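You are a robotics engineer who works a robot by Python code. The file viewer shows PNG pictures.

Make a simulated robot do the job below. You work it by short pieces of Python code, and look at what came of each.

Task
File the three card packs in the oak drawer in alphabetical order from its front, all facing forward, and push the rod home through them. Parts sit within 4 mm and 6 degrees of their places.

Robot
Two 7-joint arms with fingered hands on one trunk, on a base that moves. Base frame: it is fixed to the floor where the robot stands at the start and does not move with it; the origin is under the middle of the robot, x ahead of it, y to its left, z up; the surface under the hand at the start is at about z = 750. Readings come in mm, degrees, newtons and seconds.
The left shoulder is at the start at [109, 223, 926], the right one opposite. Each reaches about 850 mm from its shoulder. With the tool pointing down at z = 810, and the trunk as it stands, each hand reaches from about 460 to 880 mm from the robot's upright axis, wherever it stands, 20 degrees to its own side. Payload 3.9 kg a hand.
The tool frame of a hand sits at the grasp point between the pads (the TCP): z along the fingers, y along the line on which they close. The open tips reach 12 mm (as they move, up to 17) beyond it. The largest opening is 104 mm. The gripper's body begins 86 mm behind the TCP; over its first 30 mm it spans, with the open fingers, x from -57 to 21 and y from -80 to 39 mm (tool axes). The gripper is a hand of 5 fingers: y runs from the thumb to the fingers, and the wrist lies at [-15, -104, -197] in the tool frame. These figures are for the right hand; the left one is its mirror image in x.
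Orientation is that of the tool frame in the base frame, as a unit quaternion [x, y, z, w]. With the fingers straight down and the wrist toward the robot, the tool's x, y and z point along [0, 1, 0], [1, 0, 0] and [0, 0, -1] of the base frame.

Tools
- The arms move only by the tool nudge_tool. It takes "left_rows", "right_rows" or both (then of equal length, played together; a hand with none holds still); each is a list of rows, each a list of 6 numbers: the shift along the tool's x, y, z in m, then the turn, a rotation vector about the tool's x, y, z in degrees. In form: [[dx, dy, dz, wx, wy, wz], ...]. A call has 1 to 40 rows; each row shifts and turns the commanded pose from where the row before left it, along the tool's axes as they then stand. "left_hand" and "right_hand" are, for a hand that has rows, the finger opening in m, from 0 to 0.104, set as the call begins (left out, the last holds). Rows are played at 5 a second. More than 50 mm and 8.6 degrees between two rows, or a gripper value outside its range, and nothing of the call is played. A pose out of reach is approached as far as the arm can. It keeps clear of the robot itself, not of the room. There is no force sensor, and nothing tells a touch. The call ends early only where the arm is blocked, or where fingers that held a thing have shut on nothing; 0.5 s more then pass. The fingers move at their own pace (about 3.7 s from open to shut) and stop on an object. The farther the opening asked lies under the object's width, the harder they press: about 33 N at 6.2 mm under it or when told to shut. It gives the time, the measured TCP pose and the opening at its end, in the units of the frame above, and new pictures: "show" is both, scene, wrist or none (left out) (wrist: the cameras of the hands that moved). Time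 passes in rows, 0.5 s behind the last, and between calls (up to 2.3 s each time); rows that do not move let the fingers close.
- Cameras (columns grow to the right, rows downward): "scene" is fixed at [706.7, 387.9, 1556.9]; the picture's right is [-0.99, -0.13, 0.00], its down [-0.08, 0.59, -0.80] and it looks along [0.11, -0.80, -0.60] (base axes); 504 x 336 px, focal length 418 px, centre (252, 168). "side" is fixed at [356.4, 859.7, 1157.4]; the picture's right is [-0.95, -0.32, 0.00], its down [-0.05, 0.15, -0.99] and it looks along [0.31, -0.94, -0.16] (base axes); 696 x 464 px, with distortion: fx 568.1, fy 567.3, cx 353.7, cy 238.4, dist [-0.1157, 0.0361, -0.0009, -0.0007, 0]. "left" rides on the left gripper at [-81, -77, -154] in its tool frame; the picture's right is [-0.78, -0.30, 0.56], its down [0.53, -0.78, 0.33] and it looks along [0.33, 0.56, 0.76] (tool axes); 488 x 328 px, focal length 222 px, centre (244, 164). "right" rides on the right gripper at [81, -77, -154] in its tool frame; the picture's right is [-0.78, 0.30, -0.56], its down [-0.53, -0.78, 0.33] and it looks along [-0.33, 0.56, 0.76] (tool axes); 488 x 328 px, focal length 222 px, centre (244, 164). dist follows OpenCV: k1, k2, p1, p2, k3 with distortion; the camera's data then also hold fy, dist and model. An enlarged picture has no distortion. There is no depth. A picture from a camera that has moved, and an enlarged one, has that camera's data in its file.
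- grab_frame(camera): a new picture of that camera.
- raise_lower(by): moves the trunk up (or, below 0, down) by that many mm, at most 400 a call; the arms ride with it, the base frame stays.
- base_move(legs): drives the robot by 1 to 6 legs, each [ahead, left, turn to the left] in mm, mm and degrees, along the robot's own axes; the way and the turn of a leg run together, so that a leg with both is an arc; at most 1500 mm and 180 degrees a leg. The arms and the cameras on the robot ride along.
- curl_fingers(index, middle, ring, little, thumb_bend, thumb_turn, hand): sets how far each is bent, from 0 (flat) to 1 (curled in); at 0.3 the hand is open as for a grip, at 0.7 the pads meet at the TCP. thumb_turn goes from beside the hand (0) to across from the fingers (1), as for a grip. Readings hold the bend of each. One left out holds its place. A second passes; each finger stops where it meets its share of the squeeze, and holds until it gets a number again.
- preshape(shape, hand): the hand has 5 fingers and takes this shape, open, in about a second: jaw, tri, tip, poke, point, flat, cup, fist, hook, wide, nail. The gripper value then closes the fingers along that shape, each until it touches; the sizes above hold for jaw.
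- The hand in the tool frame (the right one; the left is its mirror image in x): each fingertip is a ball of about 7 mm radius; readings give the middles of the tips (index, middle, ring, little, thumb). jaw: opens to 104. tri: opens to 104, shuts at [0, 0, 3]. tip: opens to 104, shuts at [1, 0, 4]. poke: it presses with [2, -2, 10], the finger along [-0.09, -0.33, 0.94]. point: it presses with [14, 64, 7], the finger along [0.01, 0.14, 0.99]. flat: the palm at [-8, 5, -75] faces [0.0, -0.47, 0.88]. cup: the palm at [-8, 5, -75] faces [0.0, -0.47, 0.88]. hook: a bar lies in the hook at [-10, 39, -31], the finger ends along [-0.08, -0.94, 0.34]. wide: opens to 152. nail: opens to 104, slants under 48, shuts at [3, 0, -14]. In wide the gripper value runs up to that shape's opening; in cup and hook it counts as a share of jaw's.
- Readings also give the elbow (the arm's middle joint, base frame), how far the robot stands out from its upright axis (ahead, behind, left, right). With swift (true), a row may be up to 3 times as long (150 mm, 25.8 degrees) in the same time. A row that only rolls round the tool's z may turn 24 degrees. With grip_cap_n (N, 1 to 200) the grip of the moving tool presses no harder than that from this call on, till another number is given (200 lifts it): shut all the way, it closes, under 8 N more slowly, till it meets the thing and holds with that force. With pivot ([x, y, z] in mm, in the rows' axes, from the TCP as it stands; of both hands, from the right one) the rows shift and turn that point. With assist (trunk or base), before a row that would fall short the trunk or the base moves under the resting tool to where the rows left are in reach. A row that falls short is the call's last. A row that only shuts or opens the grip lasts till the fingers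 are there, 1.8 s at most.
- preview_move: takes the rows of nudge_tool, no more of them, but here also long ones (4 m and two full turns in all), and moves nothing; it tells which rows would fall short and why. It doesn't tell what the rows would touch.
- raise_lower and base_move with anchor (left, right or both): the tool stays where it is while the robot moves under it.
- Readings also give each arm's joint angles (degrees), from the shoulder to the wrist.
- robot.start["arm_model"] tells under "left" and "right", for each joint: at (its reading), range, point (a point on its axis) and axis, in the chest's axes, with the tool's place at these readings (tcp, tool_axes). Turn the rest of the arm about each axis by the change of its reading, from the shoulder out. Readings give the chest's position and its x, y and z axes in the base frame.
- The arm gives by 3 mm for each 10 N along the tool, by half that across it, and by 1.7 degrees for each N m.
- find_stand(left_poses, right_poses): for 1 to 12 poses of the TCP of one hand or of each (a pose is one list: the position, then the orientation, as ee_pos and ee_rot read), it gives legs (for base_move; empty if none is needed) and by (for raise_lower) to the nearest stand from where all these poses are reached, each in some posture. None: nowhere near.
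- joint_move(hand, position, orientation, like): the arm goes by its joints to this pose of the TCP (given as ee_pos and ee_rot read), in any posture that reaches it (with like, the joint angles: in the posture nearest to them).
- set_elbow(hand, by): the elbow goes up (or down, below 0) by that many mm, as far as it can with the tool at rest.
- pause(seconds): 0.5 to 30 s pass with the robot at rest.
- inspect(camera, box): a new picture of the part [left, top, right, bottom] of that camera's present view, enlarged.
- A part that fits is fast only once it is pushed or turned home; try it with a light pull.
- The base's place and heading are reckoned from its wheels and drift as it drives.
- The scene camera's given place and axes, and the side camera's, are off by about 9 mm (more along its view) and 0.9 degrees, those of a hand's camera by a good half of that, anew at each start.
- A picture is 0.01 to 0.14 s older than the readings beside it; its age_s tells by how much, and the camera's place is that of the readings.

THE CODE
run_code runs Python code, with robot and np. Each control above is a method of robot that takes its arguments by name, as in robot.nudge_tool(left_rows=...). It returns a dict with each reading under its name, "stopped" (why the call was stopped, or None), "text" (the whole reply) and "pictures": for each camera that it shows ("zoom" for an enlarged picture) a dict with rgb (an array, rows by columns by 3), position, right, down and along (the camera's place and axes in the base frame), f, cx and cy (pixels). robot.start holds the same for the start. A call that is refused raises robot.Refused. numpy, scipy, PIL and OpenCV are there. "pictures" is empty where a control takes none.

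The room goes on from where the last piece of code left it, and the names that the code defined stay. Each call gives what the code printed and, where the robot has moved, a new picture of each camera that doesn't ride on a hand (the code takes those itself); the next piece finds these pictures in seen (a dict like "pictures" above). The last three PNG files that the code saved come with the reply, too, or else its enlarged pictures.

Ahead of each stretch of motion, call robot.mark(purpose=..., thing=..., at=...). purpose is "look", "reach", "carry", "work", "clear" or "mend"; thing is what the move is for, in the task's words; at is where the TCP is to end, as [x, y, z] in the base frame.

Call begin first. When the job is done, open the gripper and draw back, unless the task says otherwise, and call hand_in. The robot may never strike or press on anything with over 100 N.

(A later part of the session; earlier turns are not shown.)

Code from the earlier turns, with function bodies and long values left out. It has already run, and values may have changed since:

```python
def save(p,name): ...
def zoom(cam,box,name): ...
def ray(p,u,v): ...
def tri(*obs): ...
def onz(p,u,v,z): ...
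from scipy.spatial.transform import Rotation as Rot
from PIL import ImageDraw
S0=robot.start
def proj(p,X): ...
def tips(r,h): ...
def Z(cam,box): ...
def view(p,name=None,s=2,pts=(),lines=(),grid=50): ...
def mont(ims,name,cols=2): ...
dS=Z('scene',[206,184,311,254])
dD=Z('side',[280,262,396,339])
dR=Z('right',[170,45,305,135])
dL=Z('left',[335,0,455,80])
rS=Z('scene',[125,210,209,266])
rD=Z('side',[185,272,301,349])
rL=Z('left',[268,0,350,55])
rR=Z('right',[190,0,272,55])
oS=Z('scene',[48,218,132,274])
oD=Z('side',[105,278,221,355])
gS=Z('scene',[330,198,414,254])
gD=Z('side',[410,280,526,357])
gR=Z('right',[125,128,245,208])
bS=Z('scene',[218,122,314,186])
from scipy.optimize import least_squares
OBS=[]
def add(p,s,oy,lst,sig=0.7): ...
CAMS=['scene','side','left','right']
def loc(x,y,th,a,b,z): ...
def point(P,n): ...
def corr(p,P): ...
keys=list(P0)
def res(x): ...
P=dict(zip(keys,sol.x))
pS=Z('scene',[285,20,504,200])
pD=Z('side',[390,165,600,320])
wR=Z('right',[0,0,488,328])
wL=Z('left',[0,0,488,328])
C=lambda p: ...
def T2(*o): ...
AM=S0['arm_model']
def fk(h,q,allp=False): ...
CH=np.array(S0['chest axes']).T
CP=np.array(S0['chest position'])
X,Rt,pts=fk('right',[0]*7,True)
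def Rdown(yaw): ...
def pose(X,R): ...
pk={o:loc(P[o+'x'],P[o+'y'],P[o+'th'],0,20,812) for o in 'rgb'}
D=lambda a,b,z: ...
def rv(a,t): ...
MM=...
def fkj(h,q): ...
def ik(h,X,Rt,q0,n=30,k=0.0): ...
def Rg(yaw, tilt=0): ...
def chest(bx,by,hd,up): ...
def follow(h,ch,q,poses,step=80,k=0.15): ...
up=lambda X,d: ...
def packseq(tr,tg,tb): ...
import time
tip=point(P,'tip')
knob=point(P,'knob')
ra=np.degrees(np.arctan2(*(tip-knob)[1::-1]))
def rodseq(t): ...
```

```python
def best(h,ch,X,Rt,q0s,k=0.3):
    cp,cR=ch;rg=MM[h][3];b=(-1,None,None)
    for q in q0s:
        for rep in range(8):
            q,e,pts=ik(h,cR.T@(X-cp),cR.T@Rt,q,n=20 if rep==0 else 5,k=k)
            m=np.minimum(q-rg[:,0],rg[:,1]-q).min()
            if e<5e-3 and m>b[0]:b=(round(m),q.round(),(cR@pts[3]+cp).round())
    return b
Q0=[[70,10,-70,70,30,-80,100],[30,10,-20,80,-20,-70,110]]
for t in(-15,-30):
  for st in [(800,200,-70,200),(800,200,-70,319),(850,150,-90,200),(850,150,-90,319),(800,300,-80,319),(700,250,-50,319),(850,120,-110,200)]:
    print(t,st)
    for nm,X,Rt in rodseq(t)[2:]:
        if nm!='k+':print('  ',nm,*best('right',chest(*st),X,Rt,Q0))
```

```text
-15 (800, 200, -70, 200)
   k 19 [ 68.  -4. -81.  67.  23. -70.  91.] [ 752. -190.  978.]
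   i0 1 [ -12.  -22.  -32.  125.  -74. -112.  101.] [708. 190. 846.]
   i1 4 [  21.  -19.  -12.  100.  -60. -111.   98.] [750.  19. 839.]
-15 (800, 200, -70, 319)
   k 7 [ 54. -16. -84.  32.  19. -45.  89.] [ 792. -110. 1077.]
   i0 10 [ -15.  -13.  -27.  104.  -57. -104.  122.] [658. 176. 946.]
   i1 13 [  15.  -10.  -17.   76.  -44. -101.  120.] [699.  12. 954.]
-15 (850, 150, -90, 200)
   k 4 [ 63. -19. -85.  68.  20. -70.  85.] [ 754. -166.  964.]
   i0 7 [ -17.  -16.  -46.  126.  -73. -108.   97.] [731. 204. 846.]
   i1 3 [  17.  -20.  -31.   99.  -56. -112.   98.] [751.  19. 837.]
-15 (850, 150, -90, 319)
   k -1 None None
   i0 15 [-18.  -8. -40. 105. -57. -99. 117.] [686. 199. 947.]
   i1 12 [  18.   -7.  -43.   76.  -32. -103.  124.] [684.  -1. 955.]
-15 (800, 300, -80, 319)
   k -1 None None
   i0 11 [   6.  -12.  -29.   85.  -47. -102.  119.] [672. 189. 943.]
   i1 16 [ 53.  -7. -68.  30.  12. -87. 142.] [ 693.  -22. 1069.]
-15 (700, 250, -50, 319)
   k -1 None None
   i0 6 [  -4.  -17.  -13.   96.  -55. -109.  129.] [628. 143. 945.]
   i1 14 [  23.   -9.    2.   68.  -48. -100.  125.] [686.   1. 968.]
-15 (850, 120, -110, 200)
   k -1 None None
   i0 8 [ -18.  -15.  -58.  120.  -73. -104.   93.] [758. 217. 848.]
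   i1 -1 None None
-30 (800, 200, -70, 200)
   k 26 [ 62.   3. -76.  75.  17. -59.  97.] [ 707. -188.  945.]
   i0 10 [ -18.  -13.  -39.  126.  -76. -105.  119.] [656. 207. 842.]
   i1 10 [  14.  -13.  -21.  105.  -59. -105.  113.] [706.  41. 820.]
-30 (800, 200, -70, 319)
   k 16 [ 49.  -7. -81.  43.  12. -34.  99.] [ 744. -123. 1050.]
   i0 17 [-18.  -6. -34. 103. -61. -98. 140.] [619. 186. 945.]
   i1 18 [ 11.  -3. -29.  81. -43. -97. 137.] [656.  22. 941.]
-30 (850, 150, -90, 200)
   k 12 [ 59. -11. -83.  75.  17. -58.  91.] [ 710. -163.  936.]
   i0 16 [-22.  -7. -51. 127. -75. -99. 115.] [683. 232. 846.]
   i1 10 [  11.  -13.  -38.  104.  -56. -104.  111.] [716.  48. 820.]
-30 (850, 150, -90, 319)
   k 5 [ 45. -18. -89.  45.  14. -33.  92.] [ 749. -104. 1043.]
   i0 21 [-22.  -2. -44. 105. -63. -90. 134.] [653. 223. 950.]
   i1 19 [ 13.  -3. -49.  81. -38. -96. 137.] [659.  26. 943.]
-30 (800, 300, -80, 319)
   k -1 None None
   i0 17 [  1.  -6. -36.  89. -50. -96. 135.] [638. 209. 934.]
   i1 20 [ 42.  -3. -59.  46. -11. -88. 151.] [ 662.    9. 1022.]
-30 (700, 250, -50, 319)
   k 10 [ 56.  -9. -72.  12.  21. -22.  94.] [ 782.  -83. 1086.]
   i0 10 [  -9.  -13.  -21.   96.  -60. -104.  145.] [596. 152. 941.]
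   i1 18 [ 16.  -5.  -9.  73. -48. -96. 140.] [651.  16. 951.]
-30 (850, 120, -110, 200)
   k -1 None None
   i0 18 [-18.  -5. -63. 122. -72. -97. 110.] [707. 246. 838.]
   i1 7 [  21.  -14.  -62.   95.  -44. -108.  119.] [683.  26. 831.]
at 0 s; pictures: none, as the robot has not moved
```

```python
view(Z('side',[440,50,696,300]),'a.png',s=1.5)
def rodseqL(t):
    return [('k+',up(knob,90),Rg(ra-90,t)),('k',knob,Rg(ra-90,t)),('k+',up(knob,120),Rg(ra-90,t)),('i0',D(0,-190,20),Rg(8-180,t)),('i1',D(0,-10,20),Rg(8-180,t))]
for t in (0,-25):
  for st in [(620,100,-55,150),(680,150,-65,150),(750,200,-75,150),(560,90,-45,180),(700,250,-70,150)]:
    print(t,st)
    for o in follow('left',chest(*st),S0['left_joint angles'],rodseqL(t),step=40):print('  ',*o)
```

```text
0 (620, 100, -55, 150)
   k+ [ 93.  47. -83.  93.  70. -57.  25.] 0.001 51 [1169.  105. 1053.]
   k [ 83.  46. -84.  90.  62. -49.  26.] 0.0 54 [1162.  104. 1010.]
   k+ [ 93.  47. -78.  93.  71. -63.  23.] 0.0 51 [1169.  103. 1054.]
   i0 [ 74.  32. -87. 128.  81. -61. -27.] 0.0 16 [1125.   48.  951.]
   i1 [ 78.  13. -80.  86.  95. -68. -51.] 0.0 36 [1064.  -48.  959.]
0 (680, 150, -65, 150)
   k+ [ 95.  53. -86. 101.  64. -60.  39.] 0.001 43 [1232.   91. 1062.]
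   k [ 84.  52. -87.  98.  54. -52.  42.] 0.0 46 [1226.   89. 1019.]
   k+ [ 94.  53. -80. 101.  66. -65.  37.] 0.0 43 [1232.   89. 1061.]
   i0 [ 76.  29. -90. 125.  74. -57. -13.] 0.0 19 [1156.  -10.  958.]
   i1 [ 79.  14. -81.  85.  94. -63. -44.] 0.0 37 [1097.  -72.  966.]
0 (750, 200, -75, 150)
   k+ [ 98.  57. -90. 107.  59. -64.  53.] 0.001 37 [1291.   63. 1070.]
   k [ 86.  55. -90. 103.  48. -56.  57.] 0.0 41 [1286.   60. 1027.]
   k+ [ 96.  56. -82. 107.  61. -69.  50.] 0.0 37 [1291.   62. 1067.]
   i0 [ 79.  24. -91. 120.  68. -54.  -1.] 0.0 24 [1172.  -60.  967.]
   i1 [ 81.  13. -82.  80.  92. -59. -38.] 0.0 36 [1121.  -95.  974.]
0 (560, 90, -45, 180)
   k+ [ 88.  30. -80.  69.  77. -54.   4.] 0.001 53 [1077.  102. 1059.]
   k [ 79.  28. -79.  63.  73. -46.   1.] 0.0 51 [1063.   96. 1013.]
   k+ [ 88.  30. -75.  70.  75. -59.   4.] 0.0 53 [1077.  101. 1063.]
   i0 [ 67.  30. -83. 115.  88. -67. -49.] 0.0 29 [1048.  125.  960.]
   i1 [ 74.   4. -78.  69.  97. -74. -68.] 0.0 27 [979. -10. 976.]
0 (700, 250, -70, 150)
   k+ [ 95.  44. -85.  85.  65. -60.  37.] 0.001 55 [1222.   94. 1059.]
   k [ 85.  42. -86.  81.  57. -51.  39.] 0.0 61 [1214.   93. 1014.]
   k+ [ 95.  43. -79.  85.  65. -65.  35.] 0.0 50 [1221.   93. 1059.]
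   i0 [ 78.  23. -85. 108.  81. -57. -22.] 0.0 36 [1139.   26.  962.]
   i1 [ 81.   4. -76.  58.  97. -67. -57.] 0.0 27 [1044.  -36.  976.]
-25 (620, 100, -55, 150)
   k+ [102.  41. -97. 102.  47. -68.  38.] 0.001 42 [1161.   69. 1083.]
   k [ 90.  40. -97.  98.  35. -63.  42.] 0.0 46 [1155.   65. 1027.]
   k+ [ 99.  41. -88. 102.  48. -74.  33.] 0.0 41 [1162.   71. 1074.]
   i0 [  75.   39. -100.  142.   42.  -49.  -15.] 0.0 2 [1142.   81.  964.]
   i1 [ 83.  23. -93. 107.  74. -42. -42.] 0.0 37 [1107.  -10.  986.]
-25 (680, 150, -65, 150)
   k+ [ 105.   44. -101.  106.   46.  -75.   49.] 0.001 38 [1214.   40. 1093.]
   k [  92.   42. -100.  102.   34.  -70.   53.] 0.0 42 [1209.   35. 1037.]
   k+ [101.  44. -91. 106.  47. -80.  43.] 0.0 35 [1216.   43. 1082.]
   i0 [  77.   31. -102.  139.   32.  -55.    4.] 0.0 5 [1165.   -0.  960.]
   i1 [ 86.  22. -97. 105.  66. -39. -27.] 0.0 39 [1138.  -52. 1001.]
-25 (750, 200, -75, 150)
   k+ [ 107.   44. -104.  108.   47.  -81.   58.] 0.001 34 [1258.    2. 1104.]
   k [  94.   43. -104.  104.   35.  -77.   62.] 0.0 38 [1253.   -4. 1046.]
   k+ [104.  45. -94. 109.  48. -87.  53.] 0.0 28 [1261.    5. 1092.]
   i0 [  81.   23. -103.  133.   28.  -60.   18.] 0.0 11 [1166.  -68.  972.]
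   i1 [ 89.  20. -99. 100.  60. -38. -14.] 0.0 43 [1156.  -88. 1012.]
-25 (560, 90, -45, 180)
   k+ [ 94.  28. -94.  82.  49. -57.  24.] 0.001 51 [1076.   89. 1086.]
   k [ 83.  26. -93.  76.  39. -51.  27.] 0.0 49 [1063.   83. 1030.]
   k+ [ 92.  29. -86.  83.  49. -63.  19.] 0.0 52 [1076.   91. 1078.]
   i0 [ 73.  41. -98. 130.  64. -41. -46.] 0.0 14 [1073.  175.  995.]
   i1 [ 75.  17. -88.  93.  87. -46. -68.] 0.0 40 [1029.   48.  984.]
-25 (700, 250, -70, 150)
   k+ [103.  35. -99.  88.  48. -72.  45.] 0.001 43 [1195.   52. 1089.]
   k [ 92.  33. -98.  84.  38. -67.  49.] 0.0 48 [1187.   49. 1032.]
   k+ [100.  36. -90.  88.  47. -78.  39.] 0.0 37 [1196.   54. 1079.]
   i0 [ 82.  27. -98. 124.  43. -49.  -2.] 0.0 20 [1157.   34.  980.]
   i1 [ 86.  15. -93.  84.  79. -38. -42.] 0.0 38 [1107.  -13. 1001.]
at 0 s; pictures: a.png
```

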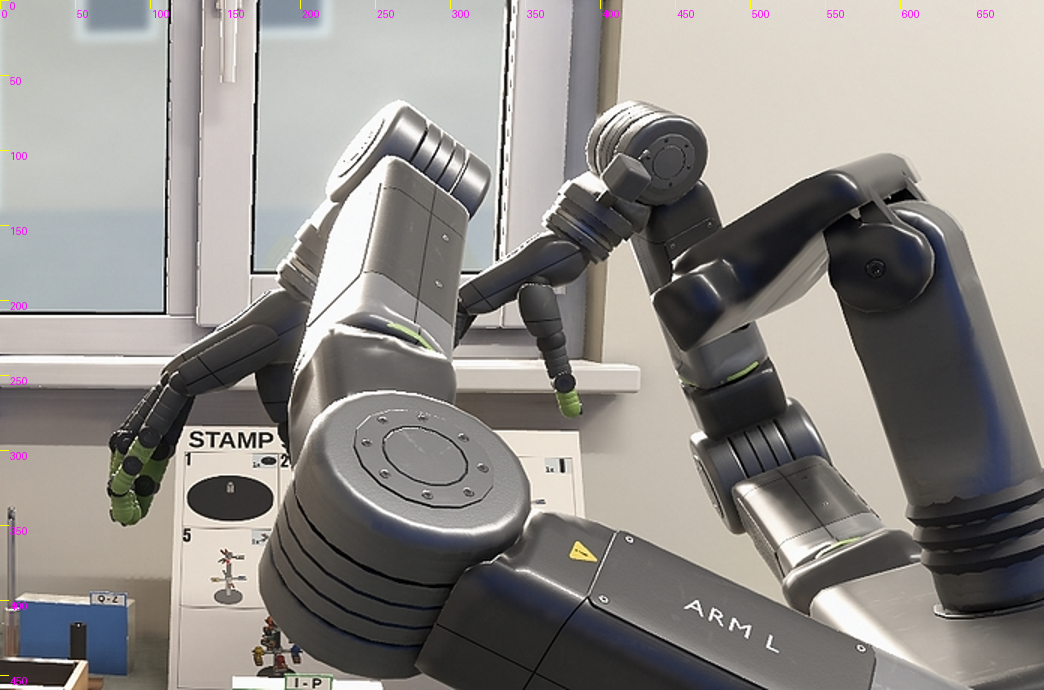

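```python
for st in [(540,100,-43,190),(520,100,-45,190),(530,120,-48,190),(510,90,-48,190),(540,110,-52,190),(520,80,-55,190)]:
    a=follow('right',chest(*st),S0['right_joint angles'],packseq(5,0,22));b=follow('left',chest(*st),S0['left_joint angles'],rodseqL(-45),step=40);c=follow('left',chest(*st),S0['left_joint angles'],rodseqL(-10),step=40)
    print(st)
    for s in(a,b,c):print('   ',[(o[0],o[3] if o[2]<.01 else 'X',int(o[1][5])) for o in s])
```

```text
(540, 100, -43, 190)
    [('r+', 40, -52), ('r', 39, -46), ('d+', 27, -54), ('d', 30, -46), ('g+', 18, -49), ('g', 22, -36), ('d+', 37, -57), ('d', 41, -47), ('b+', 48, -64), ('b', 45, -44), ('d+', 31, -64), ('d', 34, -51)]
    [('k+', 42, -61), ('k', 39, -57), ('k+', 43, -67), ('i0', 15, -18), ('i1', 22, 1)]
    [('k+', 47, -51), ('k', 44, -43), ('k+', 47, -57), ('i0', 28, -60), ('i1', 28, -67)]
(520, 100, -45, 190)
    [('r+', 34, -52), ('r', 32, -45), ('d+', 32, -54), ('d', 35, -47), ('g+', 19, -49), ('g', 23, -37), ('d+', 42, -57), ('d', 46, -49), ('b+', 40, -64), ('b', 35, -44), ('d+', 36, -64), ('d', 39, -51)]
    [('k+', 44, -60), ('k', 42, -55), ('k+', 47, -65), ('i0', 15, -15), ('i1', 19, 4)]
    [('k+', 50, -51), ('k', 46, -43), ('k+', 50, -56), ('i0', 28, -60), ('i1', 32, -68)]
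(530, 120, -48, 190)
    [('r+', 31, -52), ('r', 30, -45), ('d+', 36, -55), ('d', 39, -47), ('g+', 25, -51), ('g', 28, -40), ('d+', 47, -58), ('d', 51, -50), ('b+', 20, -64), ('b', 3, -48), ('d+', 'X', -115), ('d', 'X', -91)]
    [('k+', 44, -61), ('k', 43, -56), ('k+', 48, -66), ('i0', 15, -18), ('i1', 22, 1)]
    [('k+', 52, -51), ('k', 48, -43), ('k+', 52, -56), ('i0', 29, -58), ('i1', 33, -67)]
(510, 90, -48, 190)
    [('r+', 26, -52), ('r', 25, -46), ('d+', 35, -55), ('d', 38, -48), ('g+', 19, -49), ('g', 22, -38), ('d+', 45, -58), ('d', 49, -50), ('b+', 35, -63), ('b', 30, -45), ('d+', 39, -65), ('d', 42, -52)]
    [('k+', 45, -60), ('k', 48, -55), ('k+', 50, -65), ('i0', 13, -13), ('i1', 20, 2)]
    [('k+', 57, -51), ('k', 53, -42), ('k+', 57, -56), ('i0', 25, -58), ('i1', 39, -67)]
(540, 110, -52, 190)
    [('r+', 27, -52), ('r', 25, -45), ('d+', 36, -55), ('d', 39, -47), ('g+', 24, -52), ('g', 28, -42), ('d+', 48, -59), ('d', 51, -50), ('b+', 20, -64), ('b', 1, -47), ('d+', 'X', -115), ('d', 'X', -92)]
    [('k+', 43, -65), ('k', 47, -61), ('k+', 45, -70), ('i0', 11, -21), ('i1', 30, -7)]
    [('k+', 61, -51), ('k', 58, -43), ('k+', 58, -57), ('i0', 23, -55), ('i1', 40, -64)]
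(520, 80, -55, 190)
    [('r+', 17, -52), ('r', 15, -45), ('d+', 38, -55), ('d', 41, -49), ('g+', 20, -51), ('g', 24, -41), ('d+', 49, -58), ('d', 52, -51), ('b+', 25, -63), ('b', 16, -45), ('d+', 42, -64), ('d', 46, -53)]
    [('k+', 43, -65), ('k', 47, -61), ('k+', 45, -70), ('i0', 7, -16), ('i1', 31, -8)]
    [('k+', 61, -50), ('k', 61, -42), ('k+', 59, -56), ('i0', 17, -53), ('i1', 51, -62)]
at 0 s; pictures: none, as the robot has not moved
```

```python
robot.mark(purpose='reach',thing='A-H card pack',at=[1013,-294,812])
r=robot.raise_lower(by=160);print(r['text'])
cp=np.array(r['chest position']);cR=np.array(r['chest axes']).T
sh=cp+cR@[37.3,-221,0];cpm,cRm=chest(0,0,0,160);shm=cpm+cRm@[37.3,-221,0];print(sh,shm)
```

```text
time: 2.5
left_ee_pos: [536.6, -57.4, 1183.2]
left_ee_rot: [0.708, 0.707, -0.001, 0.001]
left_width: 103.7
left_shape: jaw
left_bend: [0.3, 0.3, 0.3, 0.3, 0.3, 0.97]
left_fingertips: [[-5.9, 57.8, 2.2], [11.1, 59.4, 3.1], [27.7, 60.6, 0.7], [42.7, 57.1, -18.5], [0.3, -59.8, 1.6]]
left_joint angles: [105.6, -5.4, -48.6, 68.7, 45.0, -114.5, 53.5]
left_elbow: [355.0, 178.1, 1183.4]
right_ee_pos: [385.1, -405.5, 1229.2]
right_ee_rot: [0.707, 0.707, -0.002, -0.002]
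right_width: 103.4
right_shape: jaw
right_bend: [0.3, 0.3, 0.3, 0.3, 0.3, 0.97]
right_fingertips: [[5.8, 57.9, 3.6], [-11.0, 59.2, 3.9], [-28.4, 58.9, 0.5], [-42.7, 56.2, -18.7], [-0.2, -58.8, 1.7]]
right_joint angles: [117.7, 69.1, -51.5, 98.4, 88.3, -115.5, 27.0]
right_elbow: [156.0, -520.6, 1173.3]
trunk travel left (down, up): [-232.0, 159.0]
robot x, y, heading: [1.0, -0.1, -0.2]
stands out: [612.0, 401.0, 280.0, 598.0]
chest position: [-1.2, -3.1, 1116.1]
chest axes: [[0.9955, 0.0003, -0.095], [-0.0001, 1.0, 0.0025], [0.095, -0.0024, 0.9955]]
[  35.95425 -224.08881 1112.004  ] [  73.33166302 -221.         1092.31943351]
at 3 s; pictures: scene, side
```

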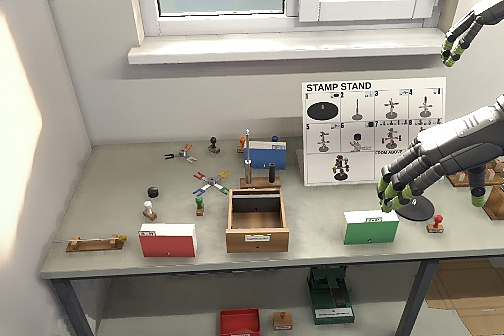

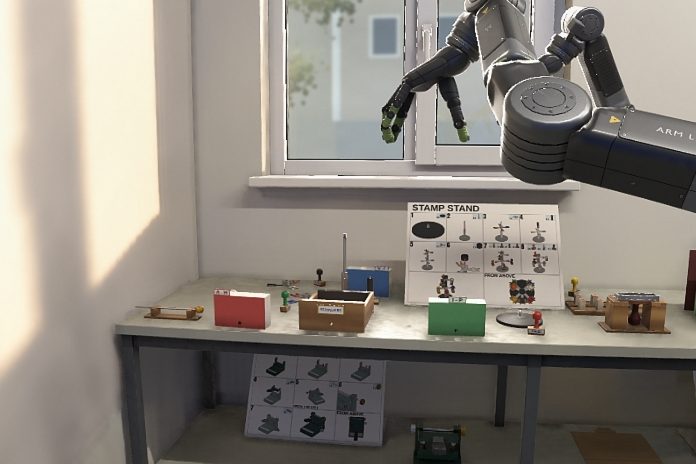

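```python
S1=r
h1=[Z('right',[150,40,330,160]),Z('right',[120,130,300,250]),Z('left',[250,0,450,134]),Z('scene',[370,140,504,230]),Z('side',[365,80,490,163]),Z('scene',[420,20,504,76])]
th=np.radians(-42);V=np.array([[np.sin(th),-(1-np.cos(th))],[1-np.cos(th),np.sin(th)]])/th
leg=np.linalg.solve(V,[562,80]);print(leg)
r=robot.base_move(legs=[[float(leg[0]),float(leg[1]),-42]]);print(r['text']);S2=r
wR=Z('right',[0,0,488,328]);wL=Z('left',[0,0,488,328])
mont([view(wR),view(wL)],'c.png',1)
```

```text
[507.28450487 282.36895922]
time: 6.2
left_ee_pos: [906.0, -326.3, 1182.4]
left_ee_rot: [0.915, 0.404, 0.0, 0.0]
left_width: 103.5
left_shape: jaw
left_bend: [0.3, 0.3, 0.3, 0.3, 0.3, 0.97]
left_fingertips: [[-5.9, 57.8, 2.2], [11.1, 59.4, 3.1], [27.7, 60.6, 0.7], [42.7, 57.1, -18.5], [0.3, -59.8, 1.6]]
left_joint angles: [105.5, -5.3, -48.6, 68.8, 45.0, -114.4, 53.5]
left_elbow: [929.1, -29.8, 1182.0]
right_ee_pos: [562.3, -480.4, 1228.4]
right_ee_rot: [0.914, 0.405, 0.0, -0.003]
right_width: 103.4
right_shape: jaw
right_bend: [0.3, 0.3, 0.3, 0.3, 0.3, 0.97]
right_fingertips: [[5.8, 57.9, 3.6], [-11.0, 59.2, 3.9], [-28.4, 58.9, 0.5], [-42.7, 56.2, -18.7], [-0.2, -58.8, 1.7]]
right_joint angles: [117.6, 69.1, -51.5, 98.6, 88.3, -115.3, 27.2]
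right_elbow: [309.6, -414.8, 1173.7]
trunk travel left (down, up): [-231.0, 160.0]
robot x, y, heading: [550.4, 77.3, -42.5]
stands out: [612.0, 402.0, 281.0, 598.0]
chest position: [545.7, 75.7, 1114.7]
chest axes: [[0.7363, -0.67, -0.0946], [0.6732, 0.7395, 0.0022], [0.0685, -0.0653, 0.9955]]
at 6 s; pictures: scene, side, c.png
```

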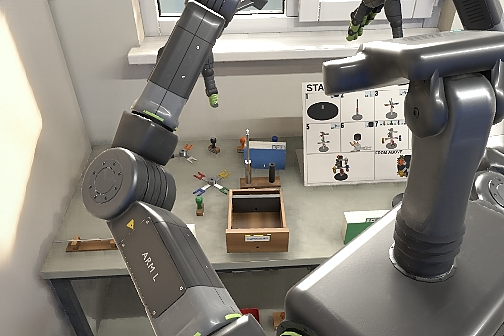

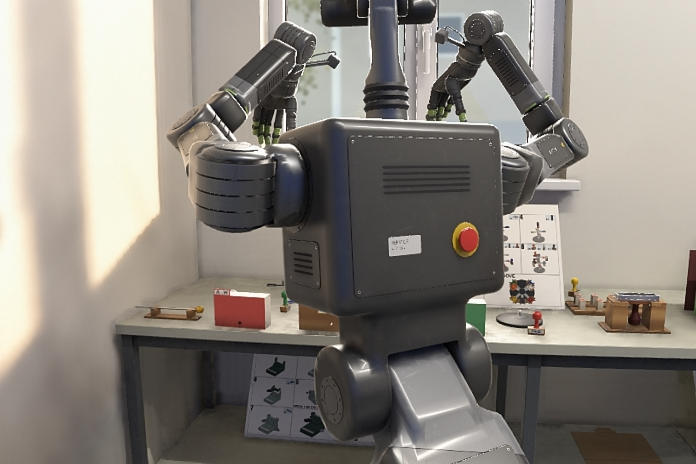

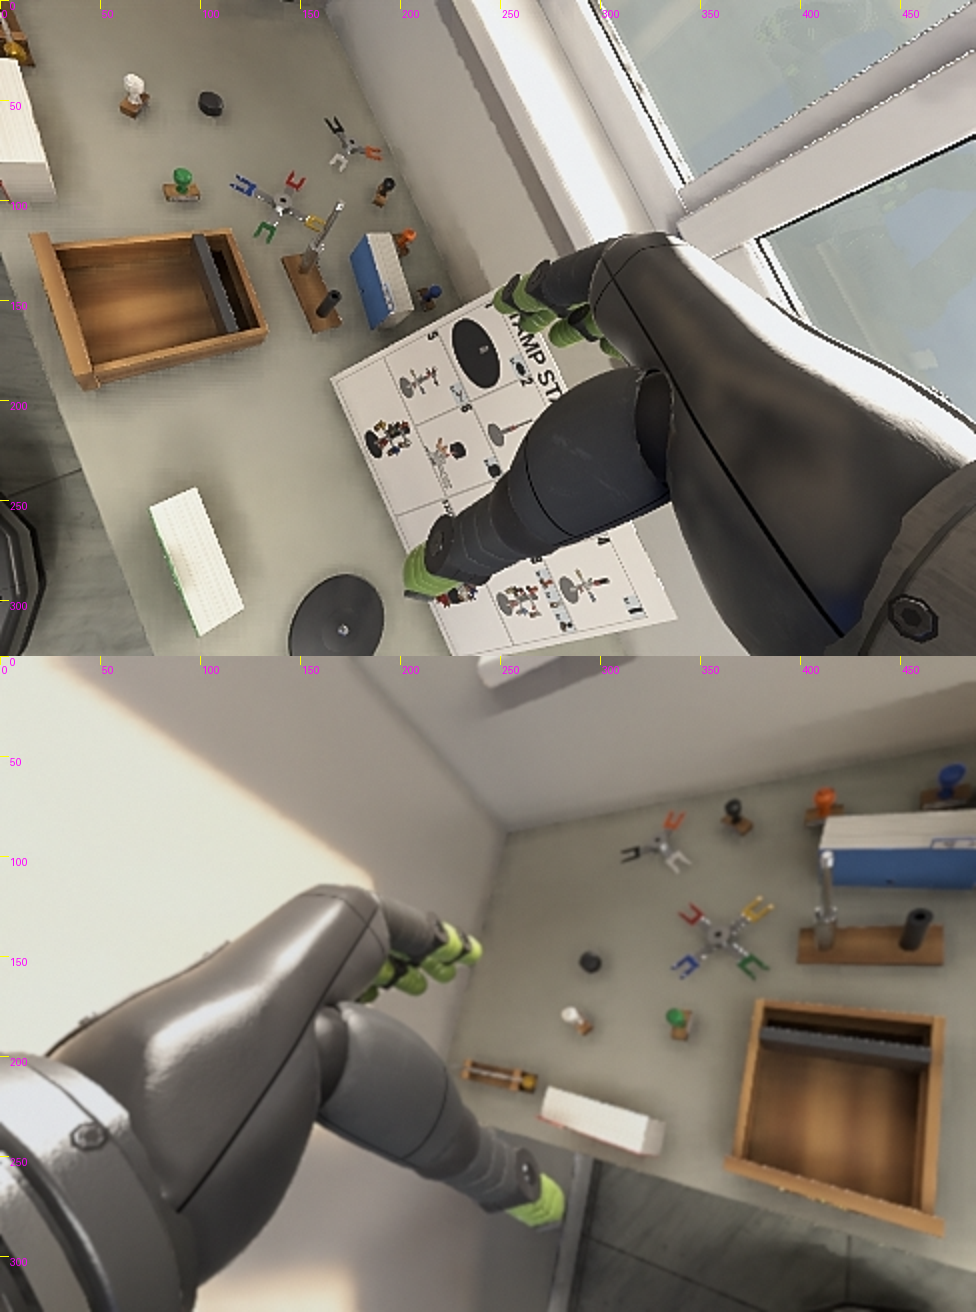

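```python
from scipy.ndimage import map_coordinates,gaussian_filter
import itertools
for o in 'rgbd':
    for k in('z','rx','ry'):P.setdefault(o+'_'+k,0.)
for k in('ox','oy','oth','oz','orx','ory'):P.setdefault(k,0.)
P.setdefault('Ht',14.);P.setdefault('Tt',2.)
def opose(P,o):
    R=Rot.from_euler('ZXY',[P[o+'th'],P[o+'_rx'],P[o+'_ry']],degrees=True).as_matrix();return R,np.array([P[o+'x'],P[o+'y'],P['zt']+P[o+'_z']])
def boxes(P,o):
    if o=='d':
        f,w,i=P['Wf']/2,P['Wo']/2,P['Wi']/2
        return np.array([[[-f,-P['Tf'],P['z0']],[f,0,P['Hf']]],[[i,-P['L'],P['z0']],[w,-P['Tf'],P['Hs']]],[[-w,-P['L'],P['z0']],[-i,-P['Tf'],P['Hs']]],[[-i,-P['Bf']-P['To'],P['zf']],[i,-P['Bf'],P['Ho']]],[[-i,-P['L'],P['z0']],[i,-P['L']+7.8,P['Hs']]],[[-i,-P['L'],P['z0']],[i,-P['Tf'],P['zf']]]])
    w=P['W']/2;c={'r':w-21,'g':0,'b':-w+21}[o]
    return np.array([[[-w,-P['T'],0],[w,0,P['H']]],[[c-20,-P['Tt'],P['H']],[c+20,0,P['H']+P['Ht']]]])
B0=np.array([550.,77,900])
def odo(P):return Rot.from_euler('zxy',[P['oth'],P['orx'],P['ory']],degrees=True).as_matrix(),np.array([P['ox'],P['oy'],P['oz']])
def cam(p,P):
    q=corr(p,P);R=np.array([q['right'],q['down'],q['along']]).T;t=q['position']
    if p['cam'] in('left','right') and p.get('moved',False):
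        Ro,to=odo(P);R=Ro@R;t=Ro@(t-B0)+B0+to
    g=p.get('grp')
    if g and g+'0' in P:
        t=t+R@np.array([P[g+str(i)] for i in range(3)]);R=R@Rot.from_rotvec(np.radians([P[g+str(i)] for i in(3,4,5)])).as_matrix()
    q['position']=t;q['right'],q['down'],q['along']=R.T;return q
def projN(q,X):
    d=np.atleast_2d(X)-q['position'];z=np.maximum(d@q['along'],1e-3)
    return np.c_[q['cx']+q['f']*(d@q['right'])/z,q['cy']+q['f']*(d@q['down'])/z]
def hidden(P,o,X,objs='drgb'):
    h=np.zeros(len(X),bool)
    for ob in objs:
        R,t=opose(P,ob);a=(o-t)@R;d=(X-t)@R-a;d[abs(d)<1e-9]=1e-9
        for lo,hi in boxes(P,ob):
            t1=(lo+.15-a)/d;t2=(hi-.15-a)/d;tn=np.minimum(t1,t2).max(1);tf=np.maximum(t1,t2).min(1);h|=(tn<tf)&(tn<1)&(tf>0)
    return h
def samples(p,P,objs='drgb',step=4):
    q=cam(p,P);H,W=p['rgb'].shape[:2];out=[]
    for o in objs:
        R,t=opose(P,o)
        for bi,(lo,hi) in enumerate(boxes(P,o)):
            if o=='d' and bi==5:continue
            for ax in range(3):
                for c in itertools.product((0,1),repeat=2):
                    n=max(int((hi-lo)[ax]/step),1);F=np.zeros((n,3));F[:,ax]=(np.arange(n)+.5)/n;F[:,[k for k in range(3) if k!=ax]]=c
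                    if o!='d' and bi==1 and ax!=2 and F[0,2]==0:continue
                    if o=='d' and bi>0 and ax!=2 and F[0,2]==0 and bi!=3:continue
                    L=lo+F*(hi-lo);X=L@R.T+t;uv=projN(q,X);ok=~hidden(P,q['position'],X)&(uv[:,0]>3)&(uv[:,0]<W-3)&(uv[:,1]>3)&(uv[:,1]<H-3)
                    if o!='d' and bi==0 and ax==0 and c==(1,1):
                        tb=boxes(P,o)[1];ok&=(L[:,0]<tb[0,0]-1)|(L[:,0]>tb[1,0]+1)
                    d=projN(q,X+R[:,ax])-uv;d/=np.linalg.norm(d,axis=1)[:,None]+1e-9
                    if ok.any():out.append((o,bi,F[ok],uv[ok],np.c_[-d[ok,1],d[ok,0]],ax,c))
    return out
def match(p,P,rad=8,objs='drgb',step=4,thr=5):
    if '_g' not in p:p['_g']=gaussian_filter(p['rgb'].astype(float),(.8,.8,0))
    im=p['_g'];M=[];s=np.arange(-rad-1,rad+1.01,.5)
    for o,bi,F,uv,n,ax,c in samples(p,P,objs,step):
        if o!='d' and bi==0 and ax==0 and c==(1,1): # colour edge lies one cover thickness behind the front
            F=F.copy();F[:,1]=1-P.get('Tc',1.5)/P['T'];R,t=opose(P,o);lo,hi=boxes(P,o)[0];uv=projN(cam(p,P),(lo+F*(hi-lo))@R.T+t)
        tg=np.c_[n[:,1],-n[:,0]];pr=0
        for k in(-1.5,0,1.5):
            G=uv[:,None]+n[:,None]*s[None,:,None]+k*tg[:,None]-.5
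            pr=pr+np.stack([map_coordinates(im[...,ch],[G[...,1],G[...,0]],order=1,mode='nearest') for ch in range(3)],-1)/3
        g=np.linalg.norm(pr[:,2:]-pr[:,:-2],axis=2);ss=s[1:-1]
        pkk=(g[:,1:-1]>=g[:,:-2])&(g[:,1:-1]>=g[:,2:]);sc=np.sqrt(g[:,1:-1])*pkk*np.exp(-.5*(ss[1:-1]/(rad*.8))**2);j=sc.argmax(1)+1;i=np.arange(len(j))
        ok=(g[i,j]>thr)&(sc.max(1)>0);den=g[i,j-1]-2*g[i,j]+g[i,j+1];off=ss[j]+np.clip(.25*(g[i,j-1]-g[i,j+1])/np.minimum(den,-1e-6),-.3,.3)
        if ok.any():M.append((o,bi,F[ok],(uv+n*off[:,None])[ok],n[ok]))
    return M
def edge_res(p,M,P):
    q=cam(p,P);r=[];c={}
    for o,bi,F,uv,n in M:
        if o not in c:c[o]=(opose(P,o),boxes(P,o))
        (R,t),bx=c[o];lo,hi=bx[bi];r.append(((projN(q,(lo+F*(hi-lo))@R.T+t)-uv)*n).sum(1))
    return np.concatenate(r) if r else np.zeros(0)
def fit(pics,P,pri,rads=(14,8,4,3),objs='drgb',extra=None,w=1.,step=4,verb=True,mean=None):
    P=dict(P);ks=list(pri)
    for k in ks:P.setdefault(k,0.)
    m=np.array([(mean or {}).get(k,P[k]) for k in ks]);sg=np.array([pri[k] for k in ks])
    for rad in rads:
        Ms=[match(p,P,rad,objs,step) for p in pics];fs=max(rad/4,.7)
        def f(x):
            Q=dict(P);Q.update(zip(ks,x));e=np.concatenate([edge_res(p,M,Q) for p,M in zip(pics,Ms)])/fs
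            e=np.sign(e)*np.sqrt(np.log1p(e**2))*w
            return np.r_[e,(x-m)/sg,extra(Q) if extra else []]
        so=least_squares(f,[P[k] for k in ks],x_scale='jac',max_nfev=25);P.update(zip(ks,so.x))
    if verb:
        sd=np.sqrt(np.diag(np.linalg.inv(so.jac.T@so.jac)));print(', '.join(f'{k}={P[k]:.2f}±{s:.2f}' for k,s in zip(ks,sd)))
        print('med px',[(len(e),round(float(np.median(abs(e))),2)) for e in [edge_res(p,M,P) for p,M in zip(pics,Ms)]])
    return P
def over(p,P,s=2,objs='drgb',pts=()):
    im=view(p,s=s,pts=[projN(cam(p,P),x)[0] for x in pts]);d=ImageDraw.Draw(im)
    for e in samples(p,P,objs,2.5):
        for u,v in e[3]:d.ellipse([u*s-1.5,v*s-1.5,u*s+.5,v*s+.5],fill=(0,255,255) if e[0]=='d' else(255,0,255))
    return im
last=S2
def ZH(c,box,grp=None):
    p=Z(c,box);p['moved']=True;p['grp']=grp;return p
h2=[ZH('right',[0,100,150,201],'vA'),ZH('right',[120,85,240,170],'vA'),ZH('right',[30,235,160,322],'vA'),ZH('left',[320,165,488,295],'vB'),ZH('left',[388,55,488,122],'vB'),ZH('left',[220,185,340,265],'vB')]
mont([over(p,P,1.4) for p in h2],'a.png',2)
```

```text
at 6 s; pictures: a.png
```

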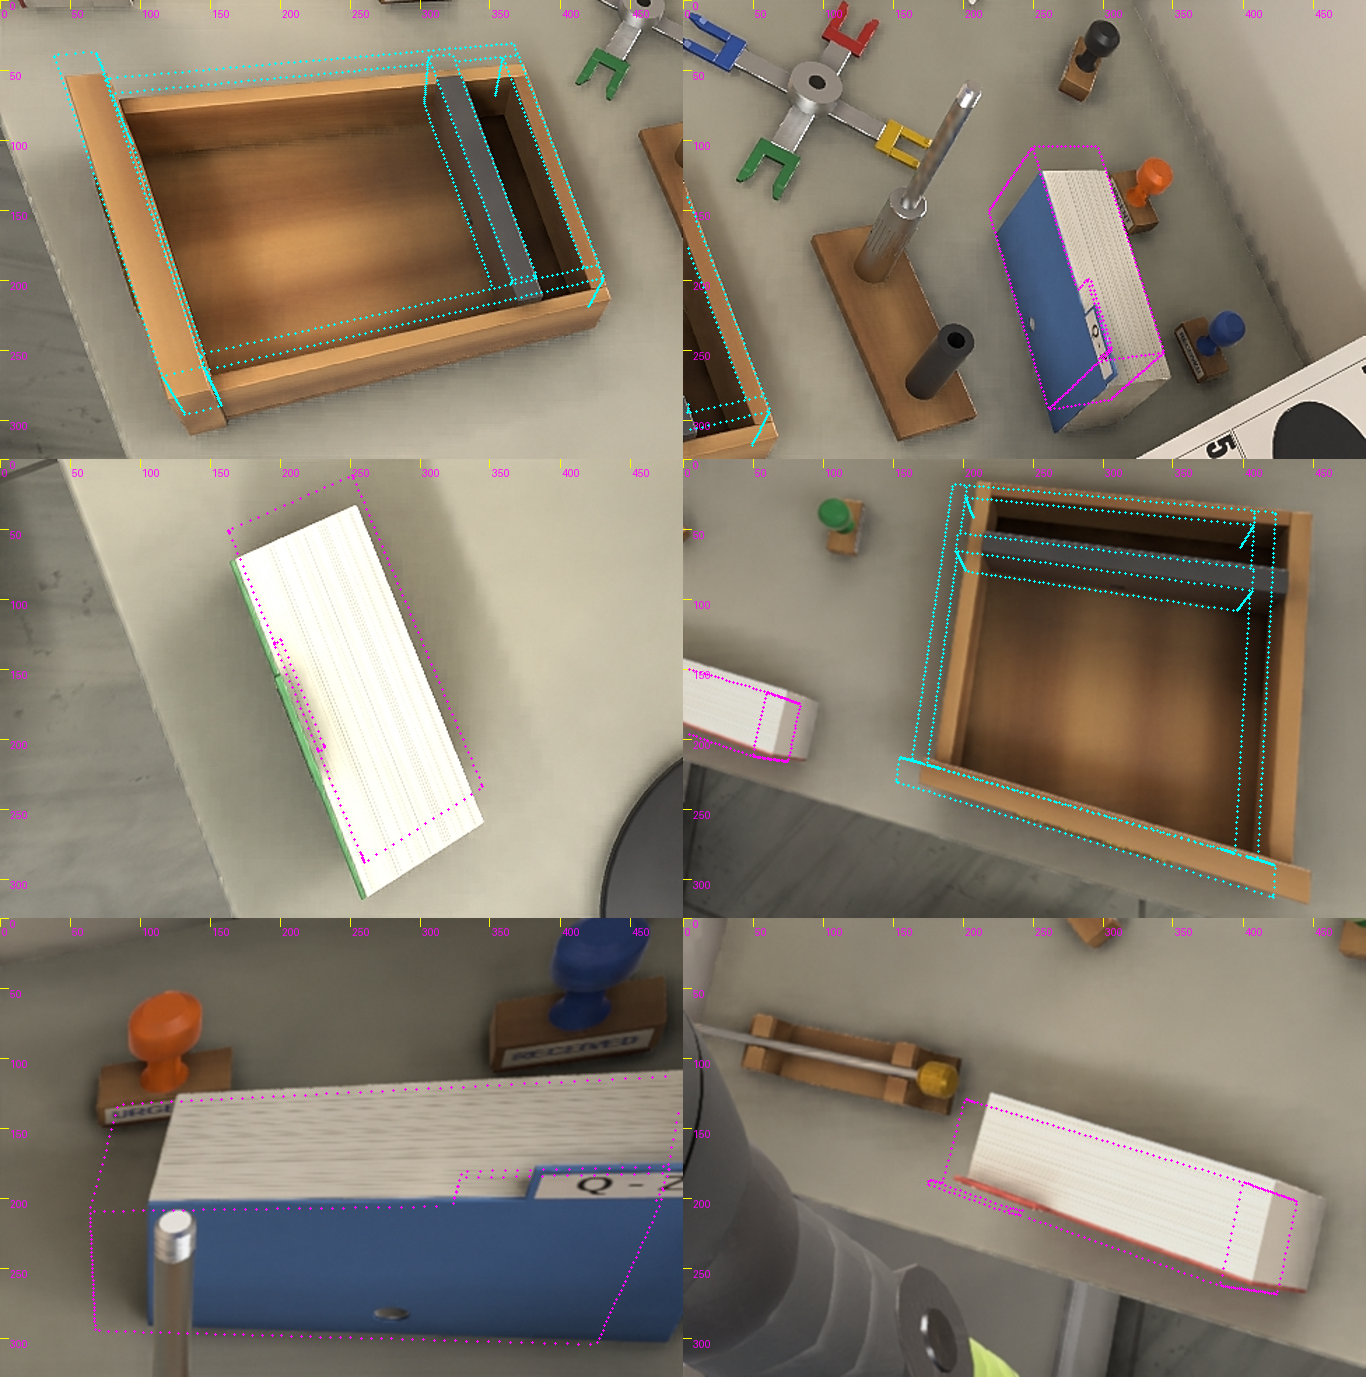

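```python
P['ox']=13.5;P['oy']=5
P=fit(h2,P,dict(ox=10,oy=10,oth=1,**{g+str(i):(1.5 if i<3 else .2) for g in('vA','vB') for i in range(6)}),rads=(10,6,4))
for p in(dR,rR,gR):p['grp']='v0'
for p in(dL,rL):p['grp']='v1'
h1[0]['grp']=h1[1]['grp']='v2';h1[2]['grp']='v3'
P=fit(h1[:3],P,{g+str(i):(1.5 if i<3 else .2) for g in('v2','v3') for i in range(6)},rads=(8,5,3))
ALL=[dS,dD,dR,dL,rS,rD,rL,rR,gS,gD,gR,bS]+h1[:3]+h2
def ptres(Q):
    r=[];cc={}
    for p,n,u,v,s in OBS:
        if '.' in n and 'h' not in n:continue
        if id(p) not in cc:cc[id(p)]=cam(p,Q)
        r+=list((proj(cc[id(p)],point(Q,n))-[u,v])/s)
    return np.array(r)
pri={k:5 for k in keys};mean={}
for c in CAMS:
    k=1 if c in('scene','side') else .6
    for i,s in enumerate([7,7,12,.7,.7,.7]):pri[c+str(i)]=s*k;mean[c+str(i)]=0
for g in('vA','vB','v0','v1','v2','v3'):
    for i in range(6):pri[g+str(i)]=.8 if i<3 else .12;mean[g+str(i)]=0
pri.update(ox=10,oy=10,oth=1,Ht=1,Tt=.5)
t0=time.time()
P=fit(ALL,P,pri,rads=(3,),extra=ptres,w=.6,step=7,mean=mean);print(time.time()-t0)
mont([over(p,P,1.4) for p in h2],'a.png',2)
mont([over(p,P,1.4) for p in (dS,rS,dR,gR)],'b.png',2)
```

```text
ox=6.26±1.54, oy=4.88±1.13, oth=0.57±0.14, vA0=1.04±0.94, vA1=-0.63±1.12, vA2=-0.18±0.75, vA3=0.08±0.09, vA4=0.43±0.06, vA5=-0.08±0.11, vB0=0.23±0.96, vB1=0.92±1.07, vB2=-0.08±0.75, vB3=0.33±0.09, vB4=-0.01±0.08, vB5=-0.28±0.10
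med px [(545, 0.42), (278, 0.54), (126, 1.2), (556, 0.53), (129, 0.54), (148, 0.59)]
v20=-0.92±0.59, v21=-0.93±0.52, v22=-0.92±0.27, v23=0.02±0.04, v24=0.08±0.05, v25=-0.05±0.02, v30=-0.09±0.67, v31=-0.39±0.65, v32=1.21±0.48, v33=-0.13±0.05, v34=0.09±0.05, v35=0.07±0.05
med px [(758, 0.32), (441, 0.33), (598, 0.24)]
zt=749.07±0.59, dx=796.62±0.54, dy=-312.20±0.66, dth=7.85±0.08, Wf=151.76±0.25, Hf=72.03±0.14, z0=2.02±0.13, Tf=13.82±0.08, Wo=144.83±0.22, Wi=129.71±0.20, Hs=53.80±0.13, L=181.94±0.26, Bf=137.11±0.22, To=11.97±0.14, Ho=62.06±0.15, zf=8.03±0.26, zh=20.30±0.21, W=126.87±0.18, H=75.85±0.13, T=39.85±0.09, hh=12.37±0.16, rx=1010.74±0.76, ry=-273.90±0.84, rth=6.13±0.10, gx=520.31±0.42, gy=-374.17±0.60, gth=10.30±0.10, bx=813.45±0.86, by=-655.28±0.91, bth=2.23±0.14, tube0=784.79±0.82, tube1=-588.49±1.26, tube2=819.02±0.71, hub0=962.35±1.04, hub1=-566.28±1.23, hub2=765.21±0.72, rtab10=1072.59±0.91, rtab11=-268.11±1.06, rtab12=838.77±0.65, rtab20=1032.88±0.85, rtab21=-272.41±1.02, rtab22=838.95±0.64, tip0=1309.07±1.36, tip1=-269.32±1.45, tip2=773.01±0.87, knob0=1136.35±1.10, knob1=-300.68±1.30, knob2=773.23±0.85, rest10=1274.05±1.30, rest11=-259.85±1.40, rest12=749.24±0.88, rest20=1136.70±1.09, rest21=-285.48±1.29, rest22=748.88±0.87, post0=853.41±0.87, post1=-575.70±1.27, post2=938.77±0.61, scene0=-7.18±1.06, scene1=2.15±0.71, scene2=10.55±1.18, scene3=-0.78±0.04, scene4=0.10±0.07, scene5=0.96±0.05, side0=-7.07±1.48, side1=0.41±0.57, side2=4.23±1.57, side3=0.44±0.02, side4=0.58±0.08, side5=-0.04±0.02, left0=0.21±0.76, left1=3.92±0.65, left2=-2.30±0.73, left3=0.49±0.09, left4=-0.22±0.09, left5=0.22±0.10, right0=-0.17±0.60, right1=0.91±0.61, right2=6.72±0.79, right3=-0.04±0.09, right4=0.11±0.08, right5=-0.26±0.09, vA0=0.48±0.67, vA1=0.11±0.72, vA2=0.19±0.62, vA3=0.03±0.09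, vA4=0.11±0.08, vA5=-0.02±0.09, vB0=-0.64±0.68, vB1=0.18±0.70, vB2=-0.35±0.65, vB3=0.08±0.09, vB4=-0.02±0.09, vB5=-0.02±0.09, v00=-0.26±0.57, v01=-0.38±0.57, v02=-0.09±0.57, v03=-0.04±0.08, v04=-0.03±0.08, v05=-0.04±0.08, v10=0.02±0.68, v11=-0.35±0.61, v12=0.07±0.62, v13=0.05±0.08, v14=-0.02±0.08, v15=-0.02±0.08, v20=-0.17±0.66, v21=-0.20±0.64, v22=-0.09±0.58, v23=0.05±0.08, v24=-0.06±0.08, v25=0.03±0.08, v30=0.23±0.69, v31=0.00±0.66, v32=0.17±0.65, v33=-0.06±0.08, v34=-0.02±0.08, v35=0.06±0.08, ox=5.63±1.30, oy=1.48±1.01, oth=0.62±0.10, Ht=13.86±0.12, Tt=1.76±0.13
med px [(279, 0.33), (306, 0.23), (310, 0.19), (128, 0.24), (107, 0.27), (115, 0.32), (75, 0.25), (120, 0.2), (105, 0.27), (107, 0.22), (111, 0.14), (107, 0.26), (432, 0.16), (256, 0.21), (336, 0.21), (305, 0.17), (158, 0.19), (69, 0.28), (308, 0.3), (72, 0.21), (84, 0.26)]
28.994163990020752
at 6 s; pictures: a.png, b.png
```

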